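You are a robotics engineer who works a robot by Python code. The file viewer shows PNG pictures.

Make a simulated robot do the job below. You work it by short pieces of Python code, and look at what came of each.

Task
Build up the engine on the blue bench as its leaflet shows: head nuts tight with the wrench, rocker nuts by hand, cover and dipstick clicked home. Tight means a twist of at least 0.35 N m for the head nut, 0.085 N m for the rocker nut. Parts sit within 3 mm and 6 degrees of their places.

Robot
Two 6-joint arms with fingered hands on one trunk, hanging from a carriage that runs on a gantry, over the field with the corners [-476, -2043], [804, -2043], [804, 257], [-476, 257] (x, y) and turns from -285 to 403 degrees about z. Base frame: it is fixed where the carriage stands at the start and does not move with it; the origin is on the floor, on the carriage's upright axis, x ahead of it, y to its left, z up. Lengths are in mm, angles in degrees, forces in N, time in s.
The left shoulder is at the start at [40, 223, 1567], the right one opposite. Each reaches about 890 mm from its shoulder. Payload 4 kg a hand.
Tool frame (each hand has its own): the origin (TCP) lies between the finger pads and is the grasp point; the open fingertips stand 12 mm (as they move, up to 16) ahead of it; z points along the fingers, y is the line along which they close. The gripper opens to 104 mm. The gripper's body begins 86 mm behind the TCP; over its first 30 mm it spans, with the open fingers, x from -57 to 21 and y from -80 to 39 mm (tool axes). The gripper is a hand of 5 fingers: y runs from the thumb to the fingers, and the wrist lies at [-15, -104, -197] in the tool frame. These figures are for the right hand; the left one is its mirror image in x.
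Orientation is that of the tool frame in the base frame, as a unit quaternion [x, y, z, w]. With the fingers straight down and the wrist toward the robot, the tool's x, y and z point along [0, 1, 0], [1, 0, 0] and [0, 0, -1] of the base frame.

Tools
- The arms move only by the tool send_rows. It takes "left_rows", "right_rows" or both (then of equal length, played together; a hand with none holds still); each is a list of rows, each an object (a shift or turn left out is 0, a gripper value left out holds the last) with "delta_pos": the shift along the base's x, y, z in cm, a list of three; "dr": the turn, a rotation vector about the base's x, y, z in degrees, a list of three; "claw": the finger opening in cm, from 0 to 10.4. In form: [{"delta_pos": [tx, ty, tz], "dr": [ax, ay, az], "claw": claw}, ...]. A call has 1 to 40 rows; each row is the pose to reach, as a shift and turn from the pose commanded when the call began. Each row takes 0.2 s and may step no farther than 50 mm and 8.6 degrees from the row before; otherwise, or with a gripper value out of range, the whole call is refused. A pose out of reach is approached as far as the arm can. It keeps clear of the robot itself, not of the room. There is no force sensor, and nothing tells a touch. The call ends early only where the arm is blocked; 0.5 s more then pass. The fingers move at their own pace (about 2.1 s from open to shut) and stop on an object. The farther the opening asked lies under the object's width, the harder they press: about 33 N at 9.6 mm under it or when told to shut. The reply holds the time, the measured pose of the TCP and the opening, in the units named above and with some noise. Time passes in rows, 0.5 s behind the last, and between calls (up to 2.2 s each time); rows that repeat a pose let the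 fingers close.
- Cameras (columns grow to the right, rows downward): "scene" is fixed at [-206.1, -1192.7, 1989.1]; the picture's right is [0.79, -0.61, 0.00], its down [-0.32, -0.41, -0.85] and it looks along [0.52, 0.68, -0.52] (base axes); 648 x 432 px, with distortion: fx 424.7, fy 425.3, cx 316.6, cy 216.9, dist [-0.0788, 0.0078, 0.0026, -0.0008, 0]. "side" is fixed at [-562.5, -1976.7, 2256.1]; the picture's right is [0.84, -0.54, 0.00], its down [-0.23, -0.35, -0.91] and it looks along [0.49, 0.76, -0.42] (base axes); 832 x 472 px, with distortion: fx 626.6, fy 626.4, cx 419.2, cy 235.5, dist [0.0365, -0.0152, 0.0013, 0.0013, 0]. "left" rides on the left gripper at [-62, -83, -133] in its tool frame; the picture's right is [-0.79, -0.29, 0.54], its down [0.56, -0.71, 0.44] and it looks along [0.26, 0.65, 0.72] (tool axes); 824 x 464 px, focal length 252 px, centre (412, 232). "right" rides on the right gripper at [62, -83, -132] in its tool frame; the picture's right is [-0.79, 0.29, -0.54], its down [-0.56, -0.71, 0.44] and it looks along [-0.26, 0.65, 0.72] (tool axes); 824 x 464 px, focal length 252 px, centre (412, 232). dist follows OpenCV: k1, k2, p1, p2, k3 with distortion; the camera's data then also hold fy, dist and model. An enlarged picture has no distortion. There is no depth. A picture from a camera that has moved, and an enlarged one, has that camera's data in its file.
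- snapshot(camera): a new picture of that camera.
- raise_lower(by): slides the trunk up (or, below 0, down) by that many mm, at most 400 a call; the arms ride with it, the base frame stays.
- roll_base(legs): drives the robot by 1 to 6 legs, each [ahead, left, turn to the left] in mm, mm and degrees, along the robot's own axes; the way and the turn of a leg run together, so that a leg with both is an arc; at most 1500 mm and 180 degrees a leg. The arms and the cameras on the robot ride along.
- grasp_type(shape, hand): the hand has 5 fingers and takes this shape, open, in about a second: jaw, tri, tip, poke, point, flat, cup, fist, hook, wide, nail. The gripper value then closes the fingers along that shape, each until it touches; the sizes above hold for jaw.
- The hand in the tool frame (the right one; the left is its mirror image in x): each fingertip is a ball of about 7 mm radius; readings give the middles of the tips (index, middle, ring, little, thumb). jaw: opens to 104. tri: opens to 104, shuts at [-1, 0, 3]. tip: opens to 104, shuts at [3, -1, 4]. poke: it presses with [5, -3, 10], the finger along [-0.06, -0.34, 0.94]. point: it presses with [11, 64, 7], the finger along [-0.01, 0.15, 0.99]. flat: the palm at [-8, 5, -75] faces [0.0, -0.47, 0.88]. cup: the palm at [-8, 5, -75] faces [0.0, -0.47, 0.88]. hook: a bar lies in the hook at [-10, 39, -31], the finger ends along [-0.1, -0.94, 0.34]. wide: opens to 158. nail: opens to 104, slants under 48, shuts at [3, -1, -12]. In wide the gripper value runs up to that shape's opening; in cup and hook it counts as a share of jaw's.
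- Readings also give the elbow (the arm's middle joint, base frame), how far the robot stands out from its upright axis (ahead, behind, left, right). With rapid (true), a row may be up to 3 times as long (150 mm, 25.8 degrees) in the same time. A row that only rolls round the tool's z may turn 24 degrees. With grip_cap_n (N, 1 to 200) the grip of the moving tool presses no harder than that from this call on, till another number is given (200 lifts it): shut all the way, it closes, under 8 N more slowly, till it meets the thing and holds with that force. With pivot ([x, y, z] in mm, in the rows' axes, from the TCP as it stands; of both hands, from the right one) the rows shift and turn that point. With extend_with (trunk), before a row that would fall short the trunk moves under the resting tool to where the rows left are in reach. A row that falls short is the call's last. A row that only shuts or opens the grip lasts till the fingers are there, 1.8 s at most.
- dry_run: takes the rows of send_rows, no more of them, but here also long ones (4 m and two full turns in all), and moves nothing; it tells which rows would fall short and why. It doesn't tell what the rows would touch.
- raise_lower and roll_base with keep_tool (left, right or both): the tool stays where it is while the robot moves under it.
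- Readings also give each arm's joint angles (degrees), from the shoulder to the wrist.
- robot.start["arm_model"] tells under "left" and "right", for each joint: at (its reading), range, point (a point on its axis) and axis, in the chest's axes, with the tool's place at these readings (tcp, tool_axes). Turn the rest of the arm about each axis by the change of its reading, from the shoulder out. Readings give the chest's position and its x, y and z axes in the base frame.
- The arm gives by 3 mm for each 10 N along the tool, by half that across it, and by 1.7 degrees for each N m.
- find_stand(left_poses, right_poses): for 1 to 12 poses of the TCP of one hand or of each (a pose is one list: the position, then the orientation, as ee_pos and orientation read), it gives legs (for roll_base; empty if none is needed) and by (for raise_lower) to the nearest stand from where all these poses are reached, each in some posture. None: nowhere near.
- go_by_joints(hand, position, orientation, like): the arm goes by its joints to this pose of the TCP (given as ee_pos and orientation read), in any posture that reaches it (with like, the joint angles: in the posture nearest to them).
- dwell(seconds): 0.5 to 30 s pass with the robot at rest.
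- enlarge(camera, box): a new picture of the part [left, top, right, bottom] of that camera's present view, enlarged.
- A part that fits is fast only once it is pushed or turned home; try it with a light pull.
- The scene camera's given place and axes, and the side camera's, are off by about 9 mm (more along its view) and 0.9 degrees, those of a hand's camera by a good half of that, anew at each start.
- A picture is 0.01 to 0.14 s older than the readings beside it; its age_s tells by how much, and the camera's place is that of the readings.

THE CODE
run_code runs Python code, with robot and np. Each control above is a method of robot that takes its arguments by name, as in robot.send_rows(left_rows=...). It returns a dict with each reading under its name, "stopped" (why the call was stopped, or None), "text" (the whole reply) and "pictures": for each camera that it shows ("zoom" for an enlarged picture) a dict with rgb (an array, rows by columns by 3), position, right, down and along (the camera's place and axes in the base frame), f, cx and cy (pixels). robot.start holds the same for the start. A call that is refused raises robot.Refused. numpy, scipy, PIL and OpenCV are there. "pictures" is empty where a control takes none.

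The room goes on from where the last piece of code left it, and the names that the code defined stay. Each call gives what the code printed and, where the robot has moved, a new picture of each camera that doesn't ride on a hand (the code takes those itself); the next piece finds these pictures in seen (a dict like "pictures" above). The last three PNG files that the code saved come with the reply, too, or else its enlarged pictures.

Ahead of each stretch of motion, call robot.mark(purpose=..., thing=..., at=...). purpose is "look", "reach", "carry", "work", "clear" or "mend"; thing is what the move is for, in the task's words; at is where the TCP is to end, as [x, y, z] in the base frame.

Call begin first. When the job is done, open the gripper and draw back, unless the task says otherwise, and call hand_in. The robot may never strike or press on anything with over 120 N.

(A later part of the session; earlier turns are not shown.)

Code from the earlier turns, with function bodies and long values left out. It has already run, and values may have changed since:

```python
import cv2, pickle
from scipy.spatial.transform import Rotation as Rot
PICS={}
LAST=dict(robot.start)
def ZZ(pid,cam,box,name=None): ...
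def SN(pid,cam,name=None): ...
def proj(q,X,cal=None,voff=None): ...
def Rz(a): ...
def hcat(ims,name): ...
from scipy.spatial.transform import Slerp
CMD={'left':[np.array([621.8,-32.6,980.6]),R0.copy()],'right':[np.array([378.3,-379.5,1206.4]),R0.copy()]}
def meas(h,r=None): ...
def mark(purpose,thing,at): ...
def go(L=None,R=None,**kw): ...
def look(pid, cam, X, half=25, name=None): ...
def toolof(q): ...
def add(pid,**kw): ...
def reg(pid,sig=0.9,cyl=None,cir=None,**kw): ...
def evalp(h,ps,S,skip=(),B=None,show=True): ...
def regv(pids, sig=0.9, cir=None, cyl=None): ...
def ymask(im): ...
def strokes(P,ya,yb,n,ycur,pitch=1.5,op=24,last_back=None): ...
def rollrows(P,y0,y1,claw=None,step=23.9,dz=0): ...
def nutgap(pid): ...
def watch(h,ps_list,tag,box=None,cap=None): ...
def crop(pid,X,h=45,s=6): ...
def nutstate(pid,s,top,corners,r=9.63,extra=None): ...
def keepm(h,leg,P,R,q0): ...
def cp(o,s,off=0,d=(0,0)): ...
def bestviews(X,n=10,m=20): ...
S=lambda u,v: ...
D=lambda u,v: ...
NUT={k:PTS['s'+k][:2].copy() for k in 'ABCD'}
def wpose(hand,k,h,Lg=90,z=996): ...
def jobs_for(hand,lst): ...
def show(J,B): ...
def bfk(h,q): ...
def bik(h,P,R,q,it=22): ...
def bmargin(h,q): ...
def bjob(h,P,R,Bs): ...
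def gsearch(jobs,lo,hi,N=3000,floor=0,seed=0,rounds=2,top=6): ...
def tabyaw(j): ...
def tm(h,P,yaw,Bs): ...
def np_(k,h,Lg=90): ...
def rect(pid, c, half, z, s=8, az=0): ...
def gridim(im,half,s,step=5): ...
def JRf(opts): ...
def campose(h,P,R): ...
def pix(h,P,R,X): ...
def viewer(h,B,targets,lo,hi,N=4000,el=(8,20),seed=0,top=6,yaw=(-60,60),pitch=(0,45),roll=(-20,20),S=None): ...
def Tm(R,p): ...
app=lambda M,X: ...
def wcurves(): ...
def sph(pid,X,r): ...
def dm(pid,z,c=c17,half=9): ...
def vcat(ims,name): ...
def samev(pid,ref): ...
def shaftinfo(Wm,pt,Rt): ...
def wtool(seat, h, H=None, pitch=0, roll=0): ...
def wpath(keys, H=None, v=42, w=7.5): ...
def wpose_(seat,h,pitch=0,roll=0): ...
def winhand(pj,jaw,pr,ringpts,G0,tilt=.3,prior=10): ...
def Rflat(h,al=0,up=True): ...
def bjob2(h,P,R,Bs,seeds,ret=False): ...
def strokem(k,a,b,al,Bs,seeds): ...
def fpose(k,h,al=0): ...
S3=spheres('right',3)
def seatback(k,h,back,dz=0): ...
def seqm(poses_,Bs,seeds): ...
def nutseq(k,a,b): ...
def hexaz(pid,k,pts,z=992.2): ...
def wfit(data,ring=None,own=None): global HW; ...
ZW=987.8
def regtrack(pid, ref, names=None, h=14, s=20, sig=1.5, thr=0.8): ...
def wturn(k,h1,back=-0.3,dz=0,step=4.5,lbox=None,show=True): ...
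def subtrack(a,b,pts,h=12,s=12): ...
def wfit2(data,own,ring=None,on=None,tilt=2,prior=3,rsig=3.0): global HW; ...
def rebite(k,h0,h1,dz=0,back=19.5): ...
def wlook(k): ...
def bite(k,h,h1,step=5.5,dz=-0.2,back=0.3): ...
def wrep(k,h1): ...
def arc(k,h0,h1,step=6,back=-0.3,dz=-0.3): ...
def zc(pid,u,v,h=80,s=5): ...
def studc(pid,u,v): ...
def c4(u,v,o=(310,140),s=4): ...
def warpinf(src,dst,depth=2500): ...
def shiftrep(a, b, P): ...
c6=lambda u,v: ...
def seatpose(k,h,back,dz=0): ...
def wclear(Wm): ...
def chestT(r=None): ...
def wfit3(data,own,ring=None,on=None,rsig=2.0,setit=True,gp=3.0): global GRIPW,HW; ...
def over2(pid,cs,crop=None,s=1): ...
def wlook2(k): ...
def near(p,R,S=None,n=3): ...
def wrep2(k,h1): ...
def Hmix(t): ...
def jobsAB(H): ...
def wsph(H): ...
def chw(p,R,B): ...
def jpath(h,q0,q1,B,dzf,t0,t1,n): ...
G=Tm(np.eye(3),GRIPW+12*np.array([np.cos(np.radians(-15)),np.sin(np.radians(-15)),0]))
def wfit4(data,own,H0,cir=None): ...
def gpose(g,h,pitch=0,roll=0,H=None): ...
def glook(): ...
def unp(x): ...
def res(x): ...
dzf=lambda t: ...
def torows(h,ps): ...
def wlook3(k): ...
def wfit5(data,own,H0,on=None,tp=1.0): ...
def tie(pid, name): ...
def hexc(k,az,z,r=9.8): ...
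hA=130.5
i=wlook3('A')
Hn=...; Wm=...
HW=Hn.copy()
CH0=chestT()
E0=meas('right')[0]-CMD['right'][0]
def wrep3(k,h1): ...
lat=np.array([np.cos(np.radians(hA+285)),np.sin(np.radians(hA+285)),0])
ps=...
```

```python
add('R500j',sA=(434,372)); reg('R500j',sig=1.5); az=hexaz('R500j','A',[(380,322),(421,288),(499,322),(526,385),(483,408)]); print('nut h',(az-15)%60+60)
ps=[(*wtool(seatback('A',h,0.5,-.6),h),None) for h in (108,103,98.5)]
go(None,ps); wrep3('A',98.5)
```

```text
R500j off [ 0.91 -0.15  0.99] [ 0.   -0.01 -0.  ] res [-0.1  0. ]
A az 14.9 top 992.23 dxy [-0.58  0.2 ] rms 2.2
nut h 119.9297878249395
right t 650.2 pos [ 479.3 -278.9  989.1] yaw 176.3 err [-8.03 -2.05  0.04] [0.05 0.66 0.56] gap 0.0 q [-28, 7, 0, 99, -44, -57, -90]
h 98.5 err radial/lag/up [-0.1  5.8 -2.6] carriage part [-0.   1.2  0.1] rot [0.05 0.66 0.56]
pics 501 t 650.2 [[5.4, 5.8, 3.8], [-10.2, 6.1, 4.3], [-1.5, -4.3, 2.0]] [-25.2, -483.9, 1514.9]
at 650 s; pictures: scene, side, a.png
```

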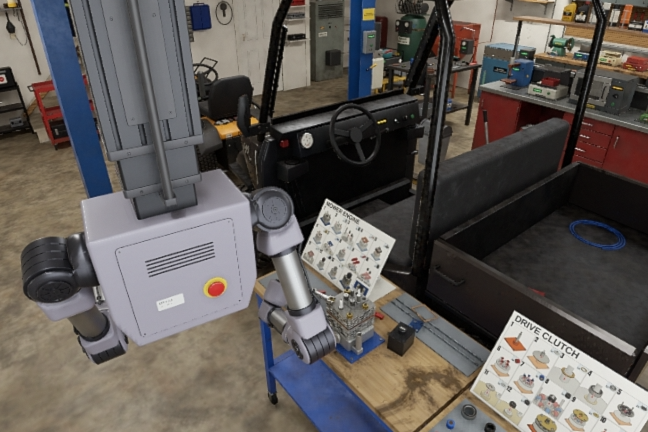

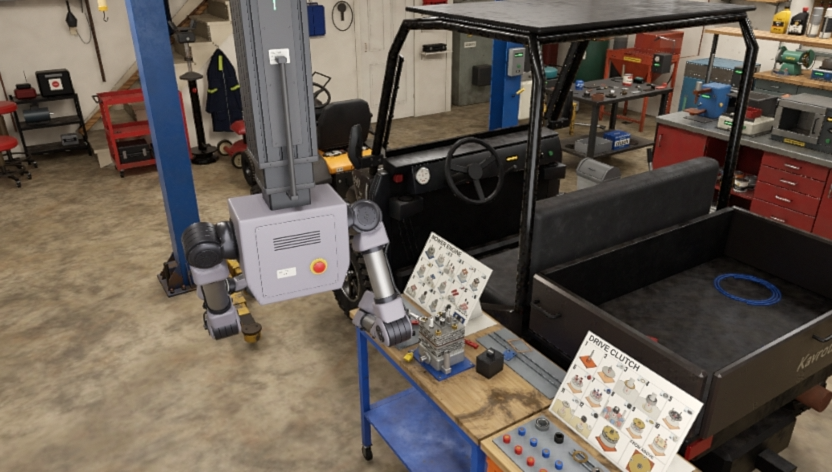

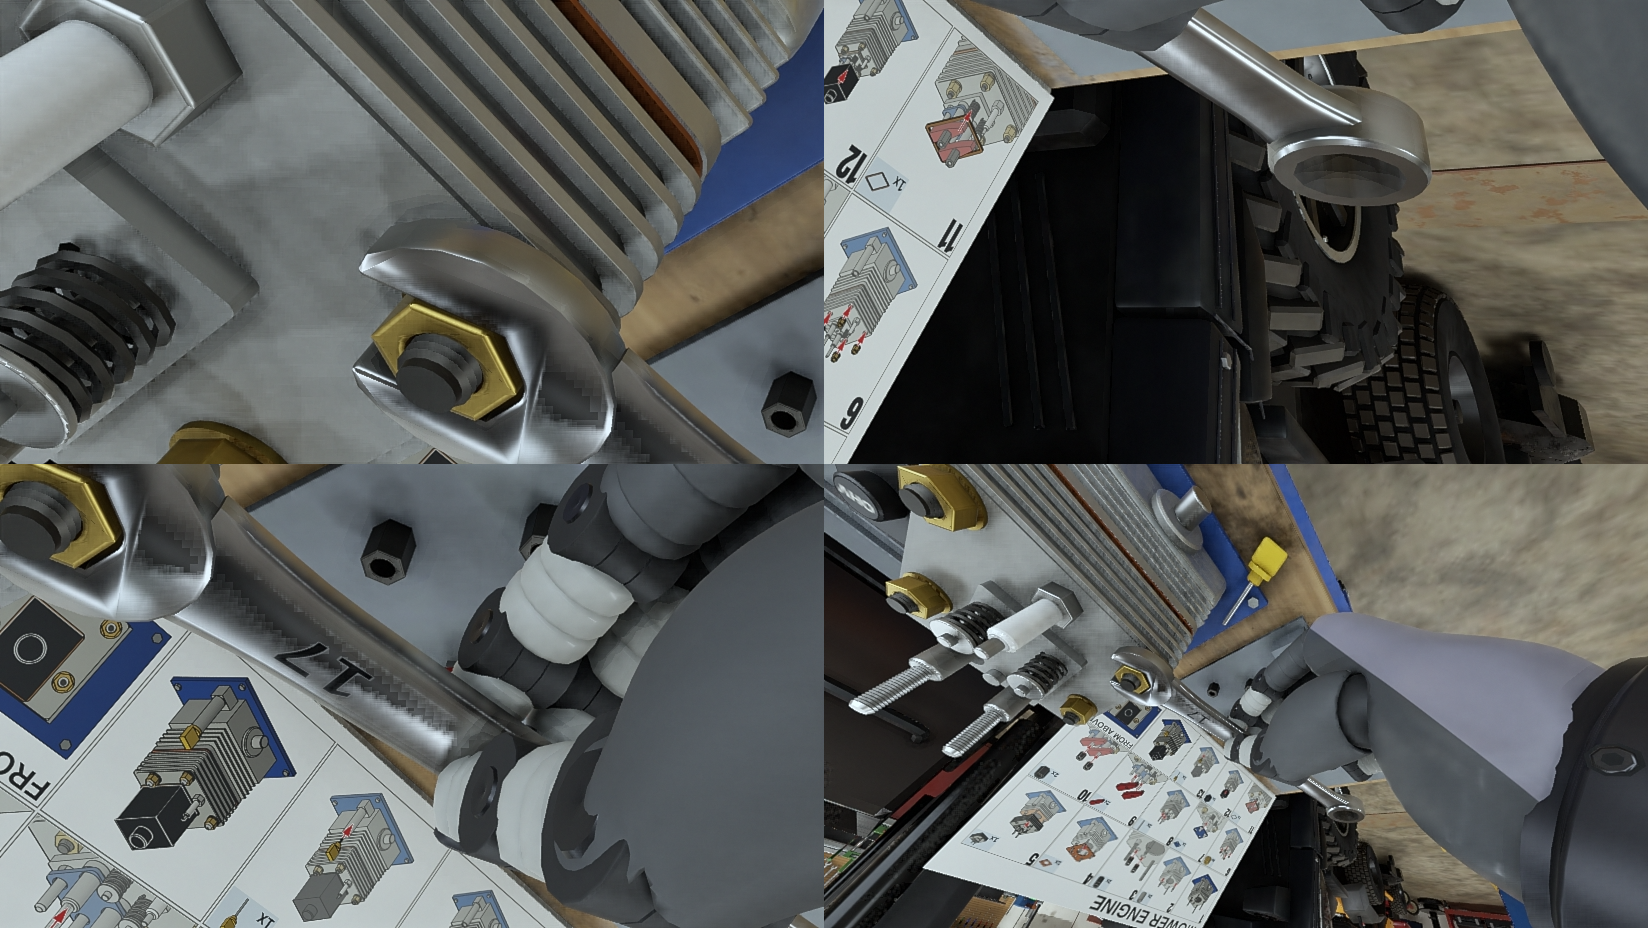

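```python
add('R501j',sA=(426,385)); reg('R501j',sig=1.5); az=hexaz('R501j','A',[(372,337),(413,301),(491,333),(520,396),(478,421)]); print('nut h',(az-15)%60+60)
ps=[(*wtool(seatback('A',h,0.5,-.3),h),None) for h in (93.5,88.5,83.5)]
go(None,ps); wrep3('A',83.5)
```

```text
R501j off [ 0.44 -0.21  0.52] [-0. -0. -0.] res [-0.  0.]
A az 2.6 top 992.27 dxy [-0.76  0.4 ] rms 2.9
nut h 107.61354155101063
right t 651.8 pos [ 507.  -275.6  991.3] yaw 159.1 err [0.12 0.16 1.94] [ 0.13 -0.21  0.27] gap 0.0 q [-20, 8, 0, 94, -43, -70, -83]
h 83.5 err radial/lag/up [ 1.5 -2.3 -0.7] carriage part [-0.6 -0.4  2.2] rot [ 0.13 -0.21  0.27]
pics 502 t 651.8 [[6.0, 5.3, 3.0], [-10.2, 1.0, 2.0], [1.6, 2.2, 0.4]] [-24.5, -484.4, 1516.2]
at 652 s; pictures: scene, side, a.png
```

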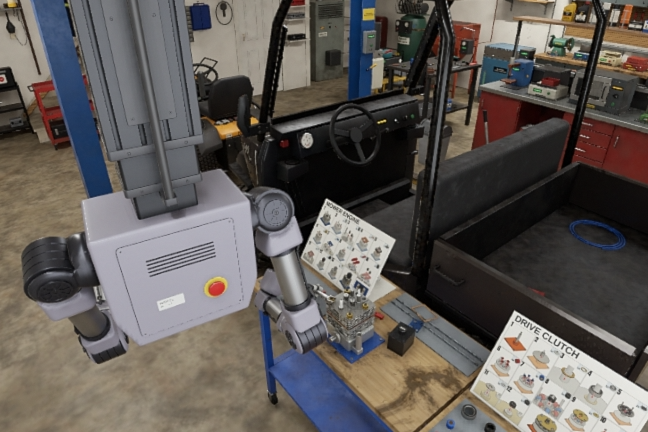

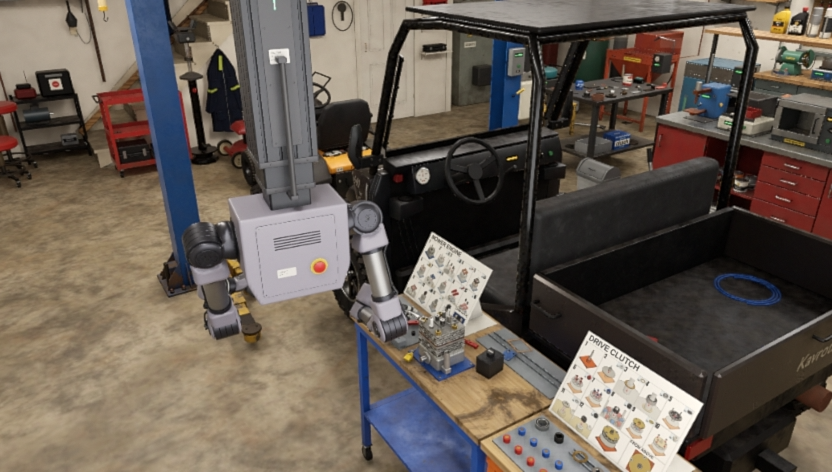

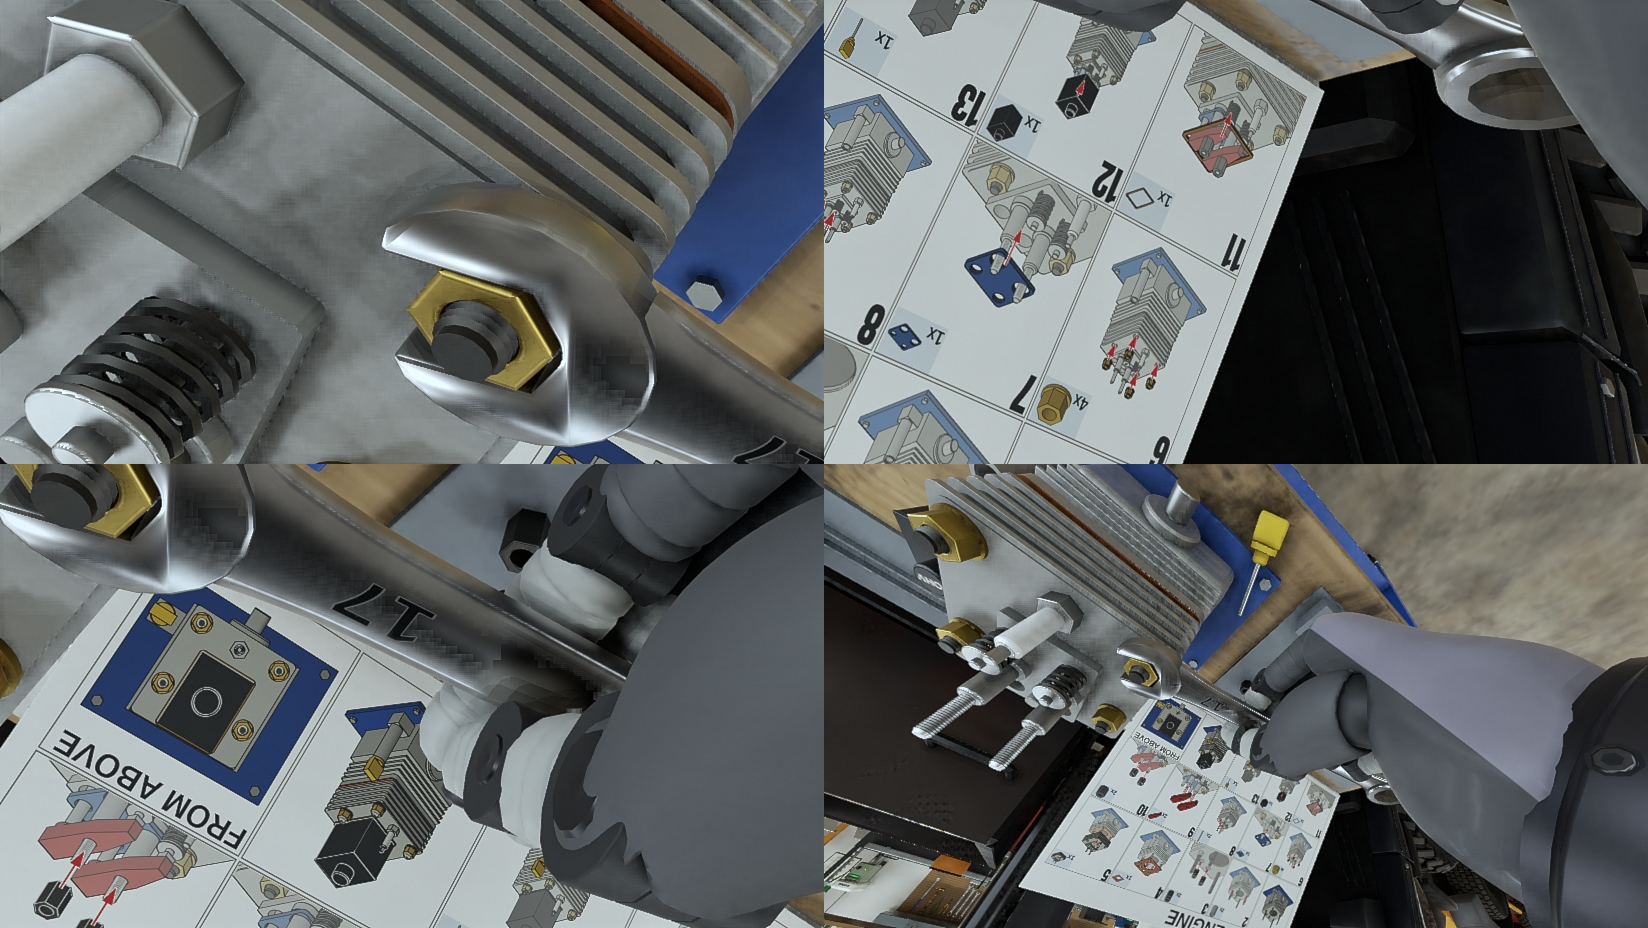

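```python
X=np.array([500,-290,988.]); SN('L502f','left'); print(proj('L502f',X)); look('L502','left',X,half=60); look('S502','scene',X,half=70); look('D502','side',X,half=70); ZZ('R502u','right',[380,220,600,360])
vcat([np.hstack([PICS['L502']['rgb'],PICS['R502u']['rgb']]),np.hstack([cv2.resize(PICS['S502']['rgb'],(696,464)),cv2.resize(PICS['D502']['rgb'],(818,464))])],'a.png'); print(LAST['right_fingertips'],LAST['right_finger_gap'])
add('R502j',sA=(462,352)); reg('R502j',sig=1.5); az=hexaz('R502j','A',[(407,309),(440,271),(525,296),(559,356),(518,391)]); print('nut h',(az-15)%60+60)
```

```text
[596.92 146.32]
[[6.0, 5.3, 3.0], [-10.2, 1.0, 2.0], [-27.0, -3.7, -66.4], [-43.5, -6.8, -69.5], [1.6, 2.2, 0.4]] 0.0
R502j off [0.32 0.9  0.39] [ 0. -0.  0.] res [0.  0.1]
A az 53.4 top 992.37 dxy [-0.51  0.65] rms 3.3
nut h 98.35112682593561
at 652 s; pictures: a.png
```

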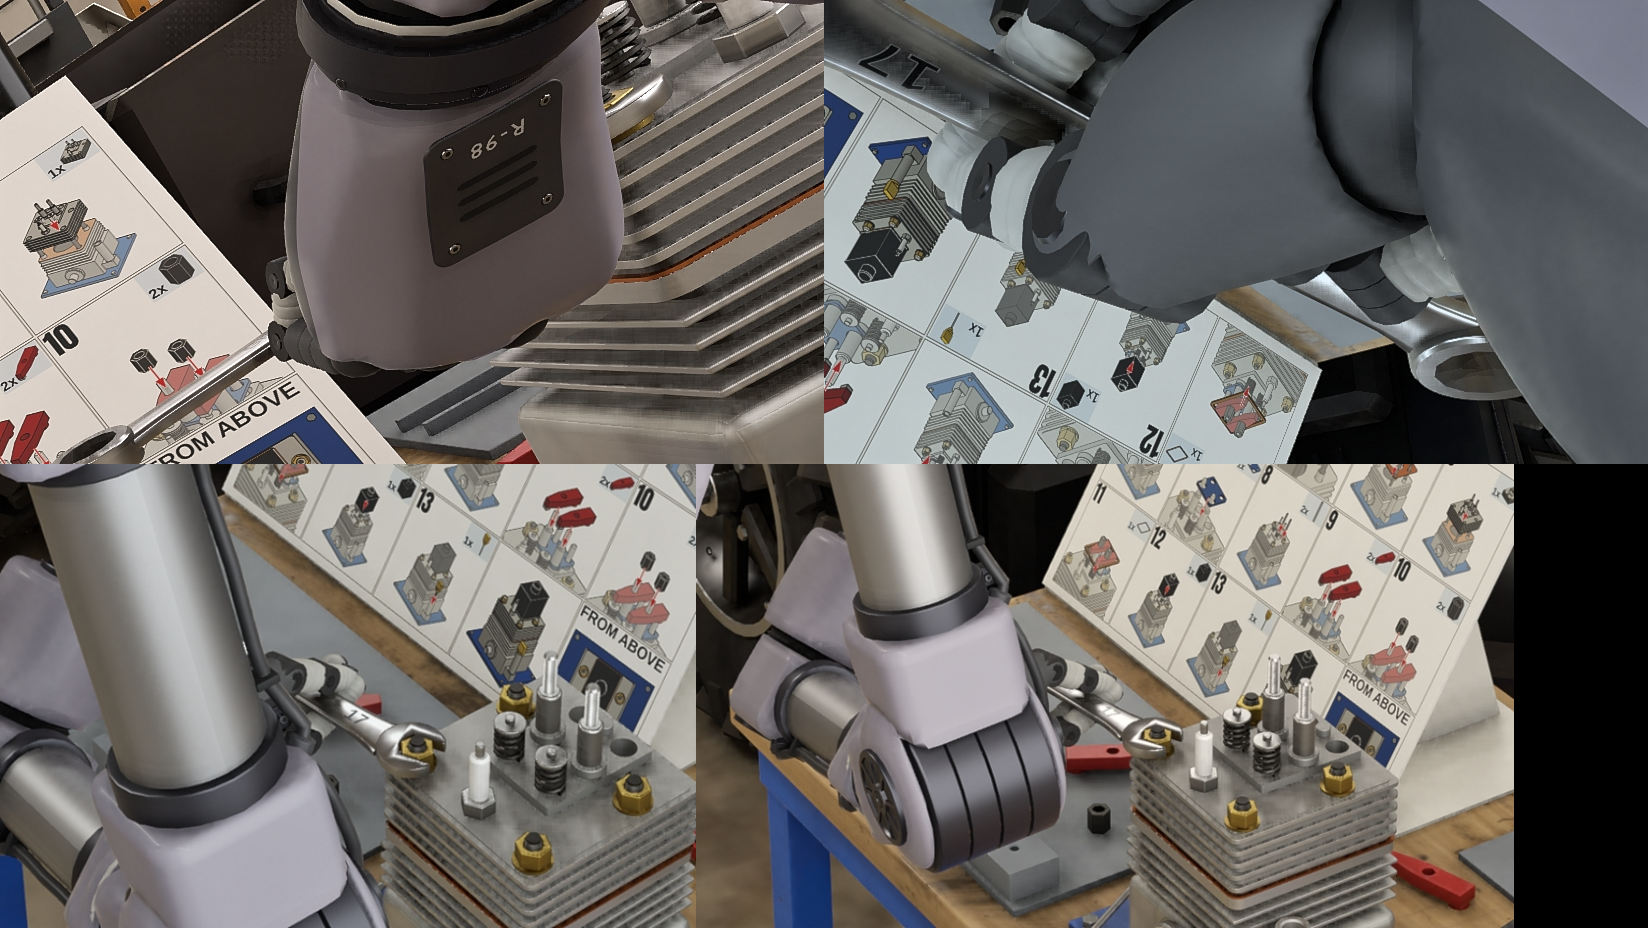

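```python
Wm,Hl=wfit5({'R502j':dict(tipR=(383,243),tipL=(398,359),inL=(532,393)),'R502u':dict(ring=(644,368))},'R502j',Tm(Rot.from_euler('y',-12,degrees=True).as_matrix(),[0,0,-17])@HW,on='A',tp=30)
print(app(np.linalg.inv(Wm),[*NUT['A'],ZW])); S_=Hl[:3,:3]@Rz(-15); print('shaft axis in tool',S_[:,0],'normal',S_[:,2],'grip pt',app(Hl,G[:3,3]))
cv_=[app(Wm,c) for c in wcurves()]
vcat([np.hstack([over2('R502j',cv_),over2('R502u',cv_)]),np.hstack([over2('L502',cv_),cv2.resize(over2('D502',cv_),(818,464))])],'a.png')
```

```text
seat [ 500.7 -349.2  987.9] h 97.9 roll 3.3 pitch 2.7 res [ 0.1  2.7  1.3 -3.4 -1.7 -0.2  0.1  0.2 -0.1  0. ]
tips in shaft frame [[23.2, 18.8, -0.7], [7.4, 20.0, 5.0], [18.9, 17.1, 3.1]] turn in hand [-3.3 -6.2  8.3]
[ 1.4   0.   -0.16]
shaft axis in tool [ 0.99 -0.09  0.08] normal [-0.08 -0.98 -0.16] grip pt [ -3.42   8.45 -16.51]
at 652 s; pictures: a.png
```

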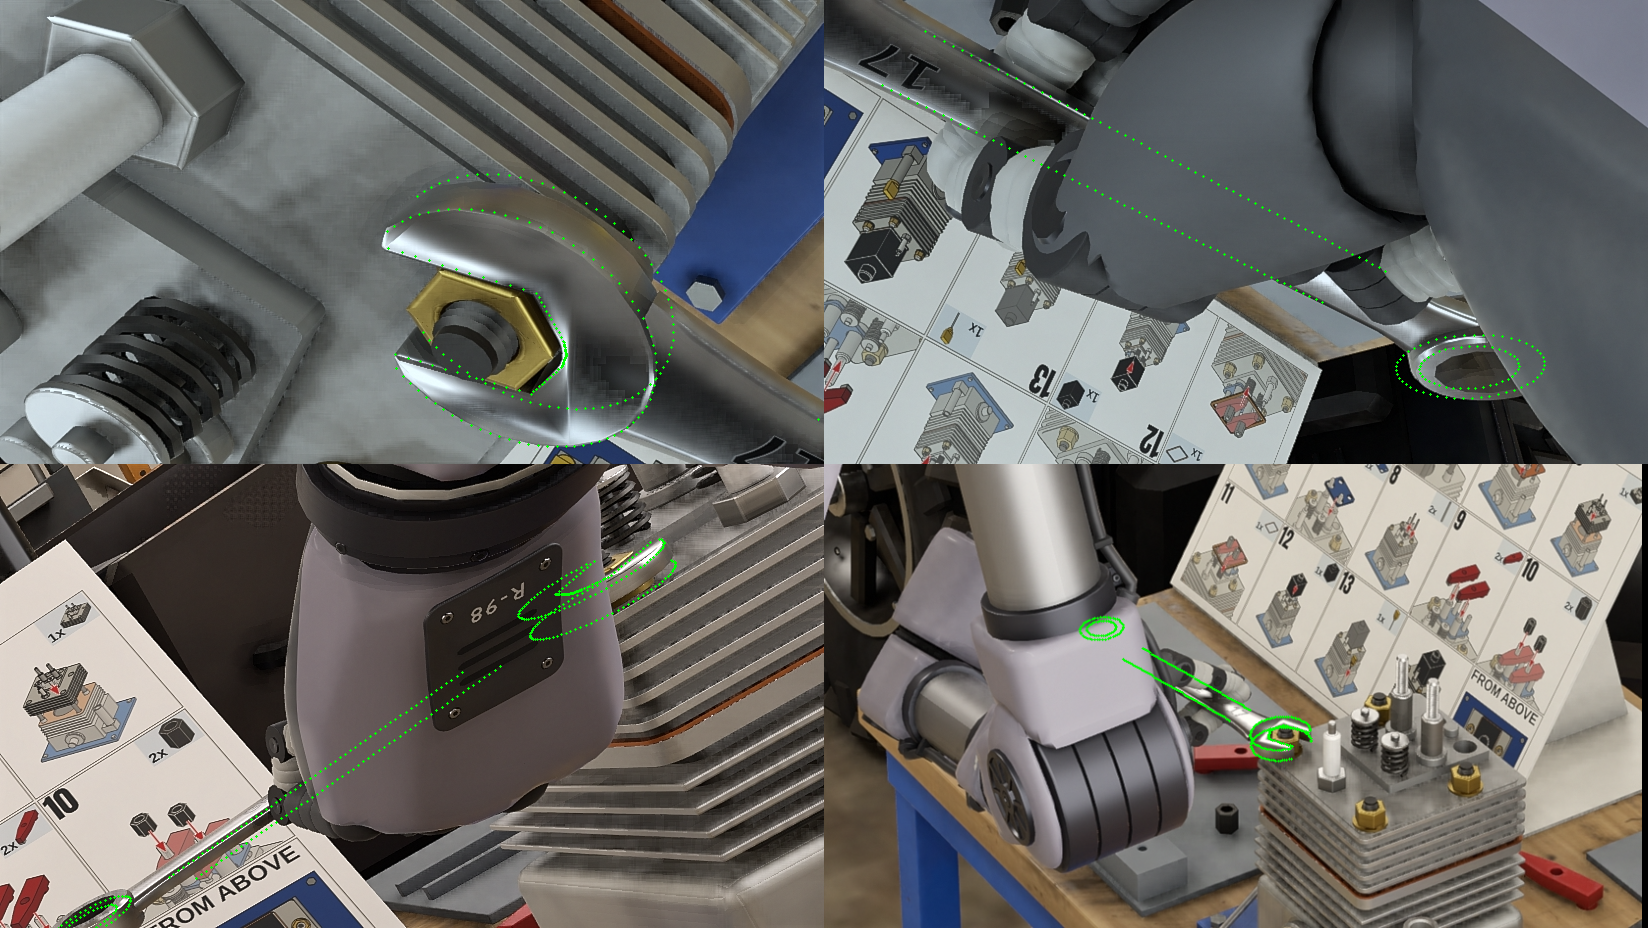

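```python
p0,R0_=CMD['right']; hw=98.5; rad=Rz(hw)@np.array([1.,0,0]); tang=Rz(hw)@np.array([0,1.,0])
ps=[(p0+rad*a+tang*b+[0,0,c],R0_,None) for a,b,c in ((2,3,0),(9,4,-.5),(16,4.5,-1),(22,4.5,-1))]
evalp('right',ps,S3,show=False); mark('mend','wrench, regrip on head nut A',ps[-1][0]); go(None,ps,cap=12); i=wlook3('A'); ZZ('R%du'%i,'right',[380,220,600,360]); look('L%d'%i,'left',X,half=60); hcat([PICS['R%du'%i]['rgb'],PICS['L%d'%i]['rgb']],'b.png')
```

```text
min margin 18.7 max step 1 min clear 42.1
right t 653.1 pos [ 497.1 -259.   989.4] yaw 159.2 err [-2.08 -4.33  1.04] [ 0.18 -0.03  0.22] gap 0.0 q [-17, 6, 0, 91, -44, -70, -84]
pics 503 t 653.1 [[6.4, 5.7, 3.6], [-10.3, 0.9, 2.4], [0.4, 1.1, -0.1]] [-24.2, -484.7, 1516.2]
at 653 s; pictures: scene, side, a.png, b.png
```

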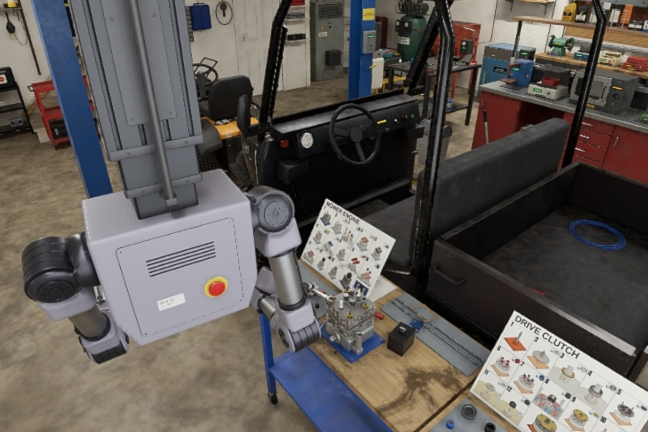

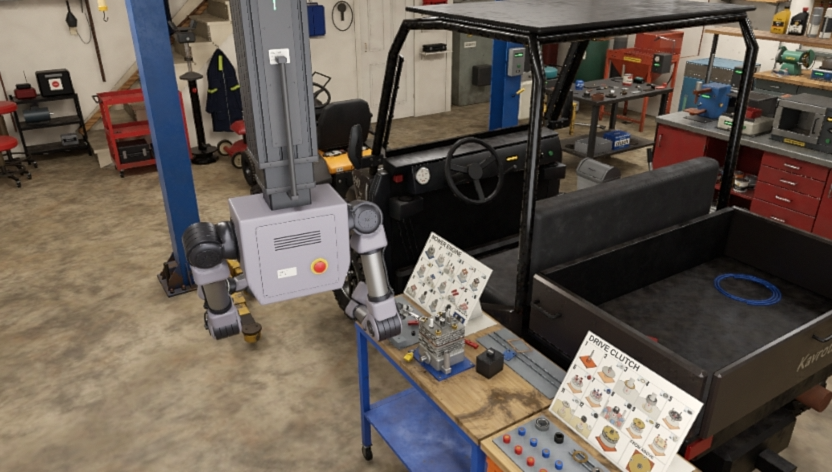

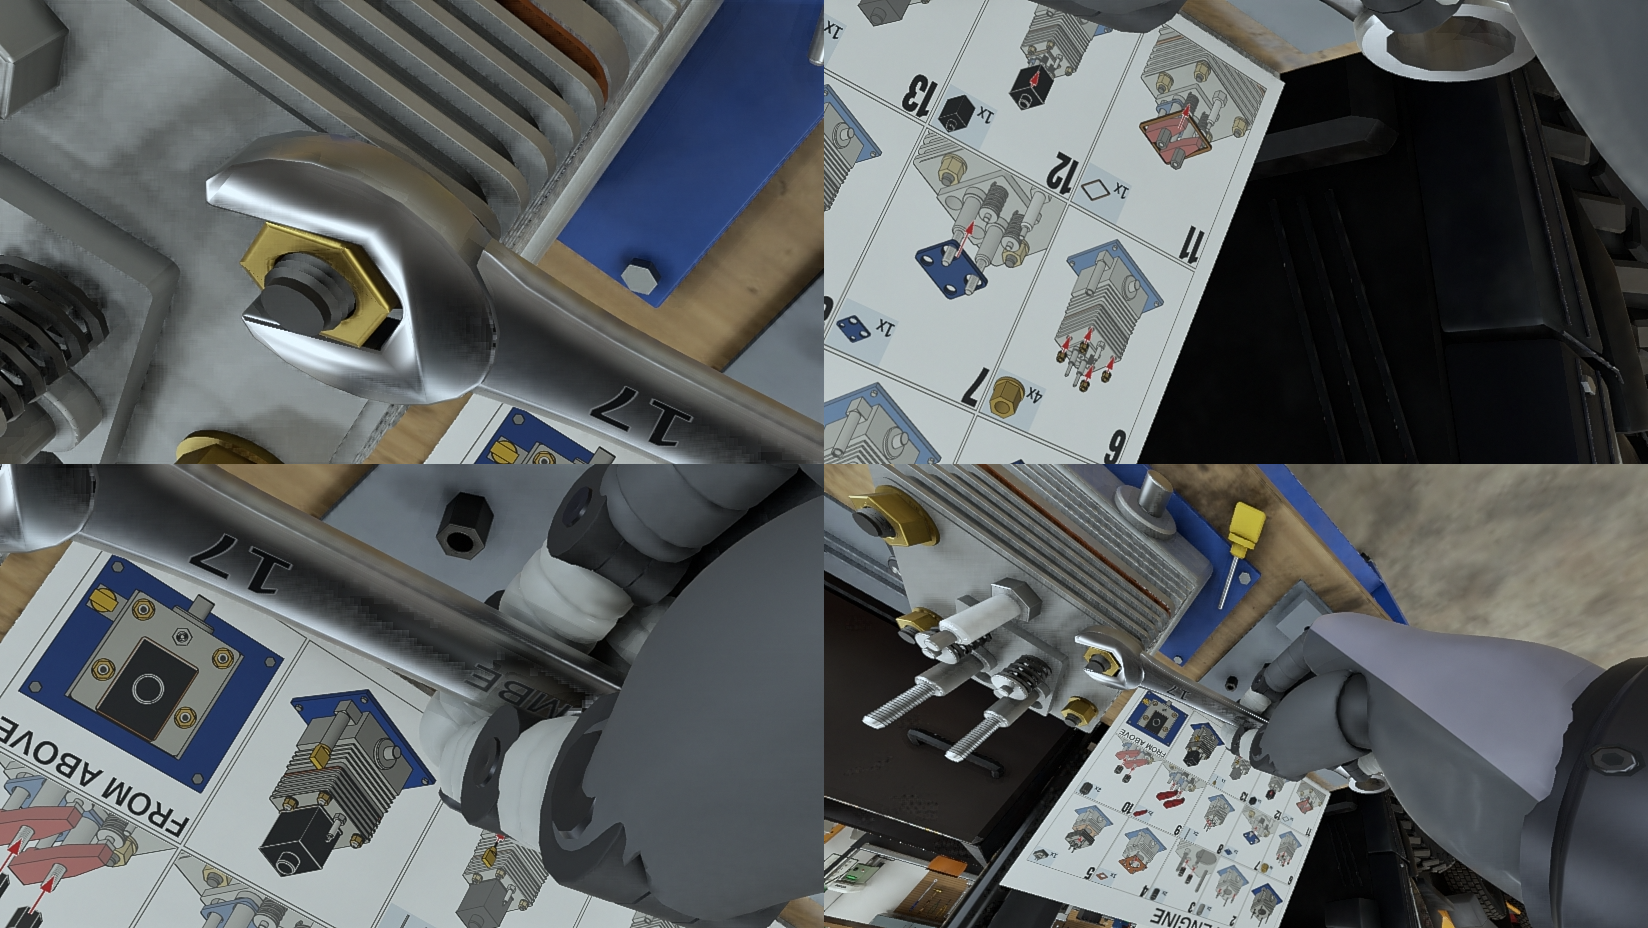

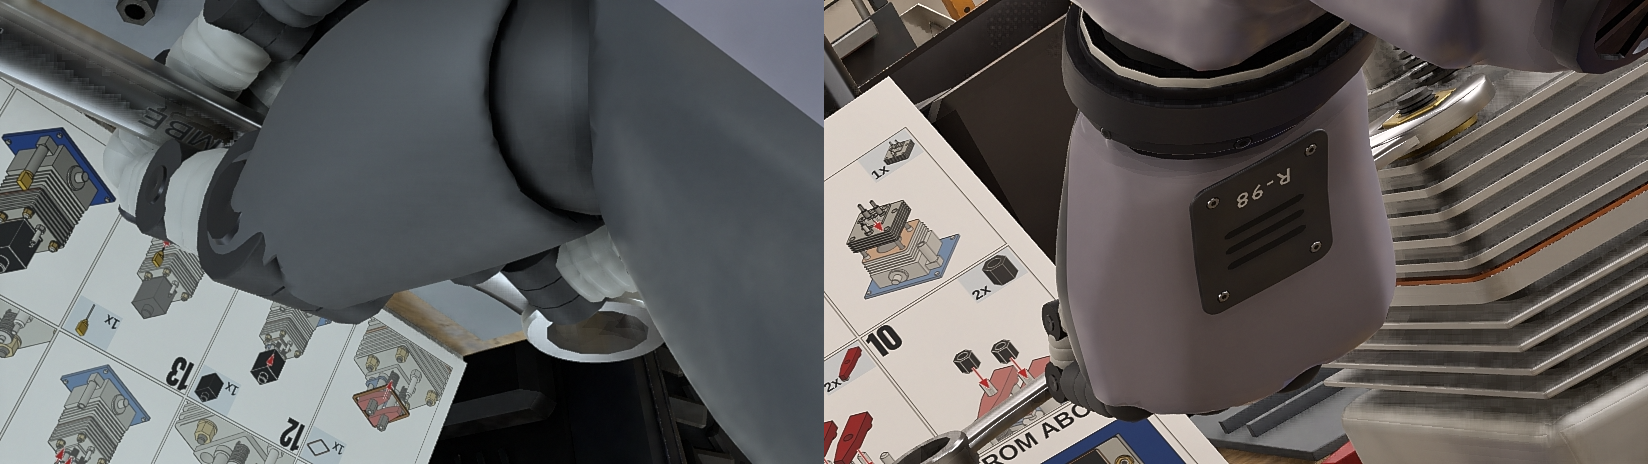

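```python
add('R503j',sA=(287,308)); reg('R503j',sig=1.5); az=hexaz('R503j','A',[(240,264),(268,222),(392,309)]); print('nut h',(az-15)%60+60)
Wm,Hl=wfit5({'R503j':dict(tipR=(207,203),tipL=(243,317),inL=(377,349)),'R503u':dict(ring=(596,328))},'R503j',Tm(np.eye(3),[17,0,0])@Hl,on='A',tp=30)
print(app(np.linalg.inv(Wm),[*NUT['A'],ZW])); S_=Hl[:3,:3]@Rz(-15); g=app(Hl,G[:3,3]); g0=g-S_[:,0]*(g[0]+1.5)/S_[0,0]; print('shaft axis in tool',S_[:,0],'normal',S_[:,2],'shaft at the pinch',g0,'from seat',np.linalg.norm(g0-Hl[:3,3]))
cv_=[app(Wm,c) for c in wcurves()]
vcat([np.hstack([over2('R503j',cv_),over2('R503u',cv_)]),np.hstack([over2('L503',cv_),over2('R503t',cv_)])],'a.png')
```

```text
R503j off [0.5  0.99 0.47] [ 0.   -0.    0.01] res [0.  0.1]
A az 54.9 top 991.12 dxy [0.07 0.72] rms 2.1
nut h 99.9124405869201
seat [ 500.5 -348.8  987.3] h 101.3 roll -0.3 pitch 2.7 res [ 0.1 -0.3 -0.1 -0.7 -0.2  2.1  0.1  0.   0.1 -0.3]
tips in shaft frame [[4.3, 18.5, -0.4], [-11.8, 20.1, 5.9], [-1.6, 16.1, 5.1]] turn in hand [-6.7 -5.6 11.4]
[ 1.91 -0.07  0.44]
shaft axis in tool [ 0.99 -0.1   0.14] normal [-0.09 -0.99 -0.1 ] shaft at the pinch [ -1.5    7.95 -16.11] from seat 94.83123019838135
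at 653 s; pictures: a.png
```

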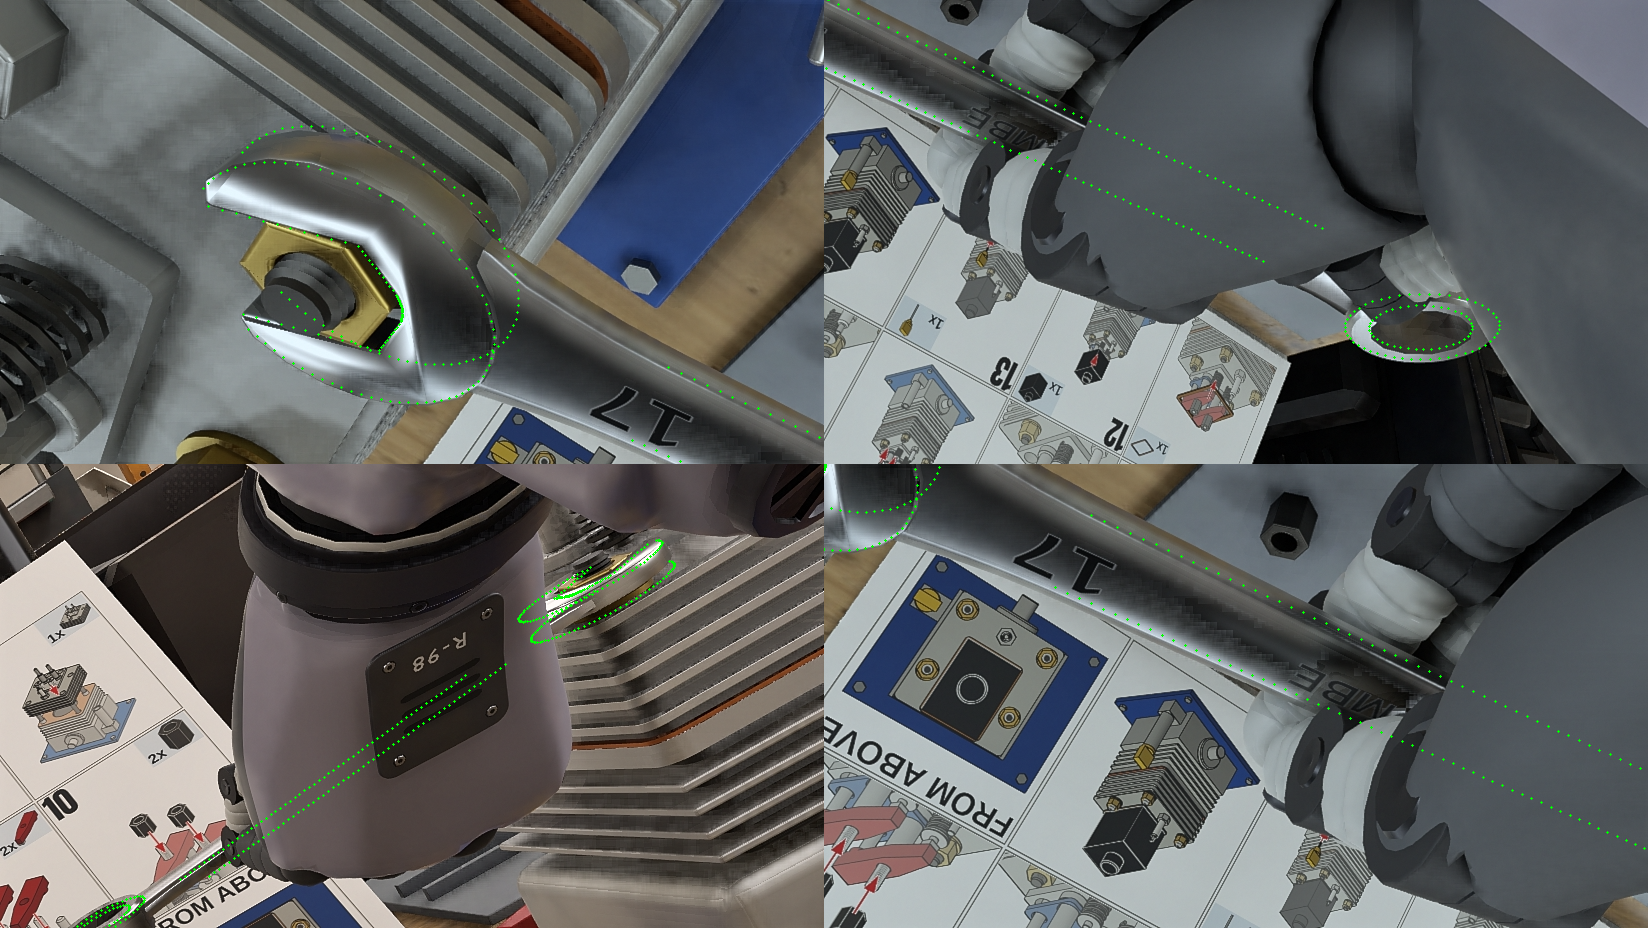

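```python
pt,Rt=toolof('R503j'); CMD['right']=[pt.copy(),Rt.copy()]; gw=pt+Rt@g0; Sw=Wm[:3,:3]@Rz(-15)
ax_=np.array([1,0,-.03]); ax_/=np.linalg.norm(ax_); n_=np.array([0,-.985,-.17]); n_-=ax_*(n_@ax_); n_/=np.linalg.norm(n_); St=np.c_[ax_,np.cross(n_,ax_),n_]
Rgoal=Sw@St.T; sl=Slerp([0,1],Rot.from_matrix([Rt,Rgoal]))
ps=[]
for f,c in zip((.15,.35,.6,.85,1),((-1.5,12.5,-16),(-1.5,13,-14.5),(-1.5,8.8,-9.5),(-1.5,5.4,-3),(-1.5,4.9,3.5))):
    R=sl(f).as_matrix(); ps.append((gw-R@np.array(c),R,13))
evalp('right',ps,S3); go(None,ps); i=wlook3('A'); ZZ('R%du'%i,'right',[380,220,600,360]); look('L%d'%i,'left',X,half=60); hcat([PICS['R%du'%i]['rgb'],PICS['L%d'%i]['rgb']],'b.png')
```

```text
[ 499. -257.  994.] 170 m 19 step 2 (np.float64(59.2), 'engine') [-17.   6.   0.  93. -43. -70. -86.]
[ 497. -256.  994.] -178 m 19 step 3 (np.float64(58.8), 'engine') [-18.   6.   0.  94. -42. -70. -89.]
[ 492. -256.  990.] -167 m 19 step 3 (np.float64(58.3), 'engine') [-19.   6.   0.  95. -41. -69. -92.]
[ 485. -257.  988.] -158 m 18 step 3 (np.float64(57.9), 'engine') [-20.   5.   0.  96. -40. -68. -95.]
[ 479. -258.  988.] -154 m 18 step 2 (np.float64(57.9), 'engine') [-21.   5.   0.  97. -40. -68. -97.]
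min margin 17.5 max step 3 min clear 57.9
right t 654.5 pos [ 479.4 -257.3  988.8] yaw -155.6 err [0.38 0.57 0.41] [ 0.17  0.27 -0.07] gap 14.5 q [-21, 5, 0, 98, -39, -68, -98]
pics 504 t 654.5 [[6.8, 15.2, 4.9], [-10.4, 17.1, 3.3], [-0.7, -15.5, 2.8]] [-24.6, -484.5, 1516.2]
at 654 s; pictures: scene, side, a.png, b.png
```

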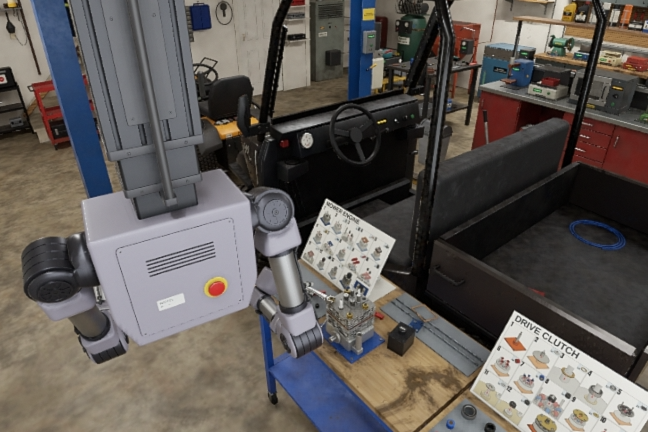

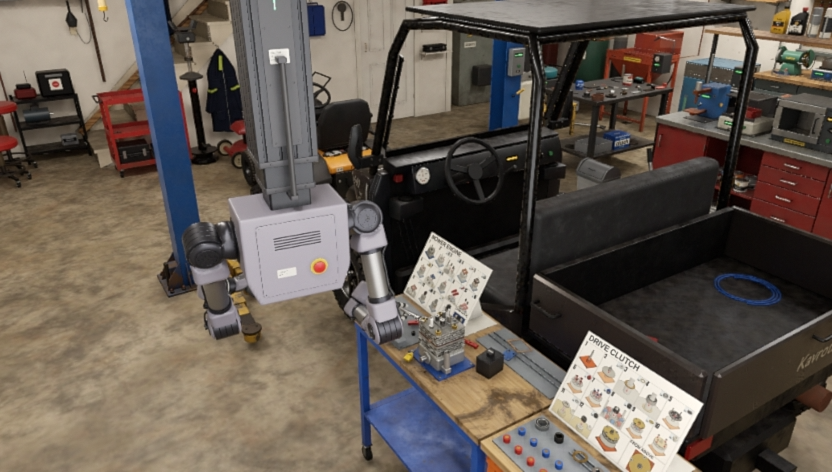

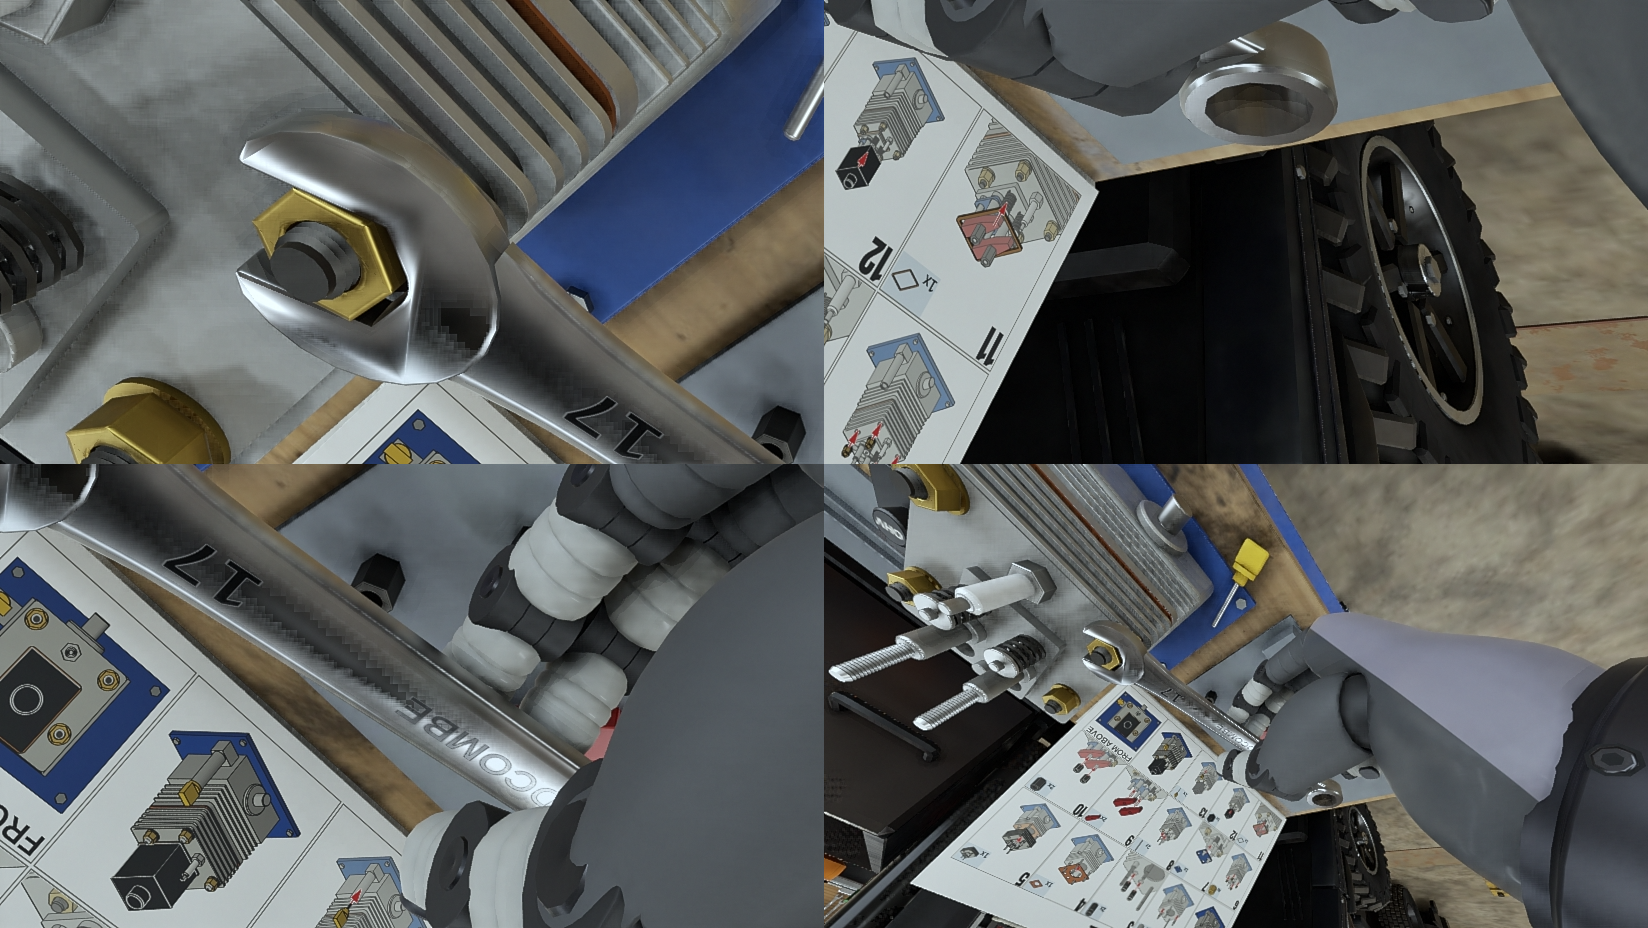

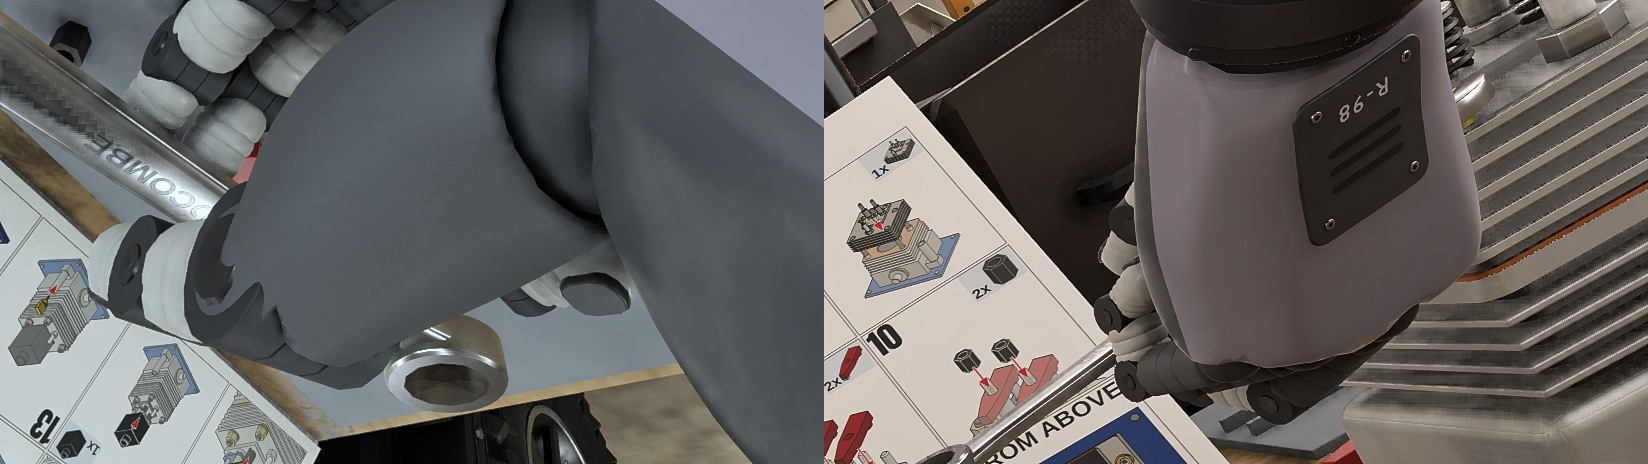

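```python
add('R504j',sA=(299,275)); reg('R504j',sig=1.5); az=hexaz('R504j','A',[(252,220),(293,189),(385,230),(404,290),(352,321)]); print('nut h',(az-15)%60+60)
Hg=np.linalg.inv(Tm(*toolof('R504j')[::-1]))@Wm
Wm,Hl=wfit5({'R504j':dict(tipR=(241,159),tipL=(237,273),inL=(373,326)),'R504r':dict(ring=(435,108))},'R504j',Hg,on='A',tp=30)
def shaftat(H):
    S_=H[:3,:3]@Rz(-15); g=app(H,G[:3,3]); g0=g-S_[:,0]*(g[0]+1.5)/S_[0,0]; print('shaft axis in tool',S_[:,0],'normal',S_[:,2],'shaft at the pinch',g0,'from seat %.1f'%np.linalg.norm(g0-H[:3,3])); return g0
g0=shaftat(Hl); print(app(np.linalg.inv(Wm),[*NUT['A'],ZW]))
cv_=[app(Wm,c) for c in wcurves()]
vcat([np.hstack([over2('R504j',cv_),over2('R504t',cv_)])],'a.png')
```

```text
R504j off [-0.52  0.32 -0.68] [0.   0.01 0.  ] res [ 0. -0.]
A az 52.0 top 991.81 dxy [-1.14  0.6 ] rms 8.1
nut h 97.02561808384178
seat [ 500.6 -349.3  986.9] h 100.3 roll 1.2 pitch 4.2 res [ 0.2  0.6  0.9 -0.2 -0.3 -0.7 -0.3  0.1 -0.   0.2]
tips in shaft frame [[0.9, -2.2, -7.1], [-16.3, -4.9, -8.0], [-5.7, 1.5, 23.7]] turn in hand [ 0.1 -4.6  0.3]
shaft axis in tool [ 1.   -0.03 -0.05] normal [-0.04 -0.98 -0.2 ] shaft at the pinch [-1.5   8.04  6.08] from seat 95.7
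[1.44 0.04 0.78]
at 654 s; pictures: a.png
```

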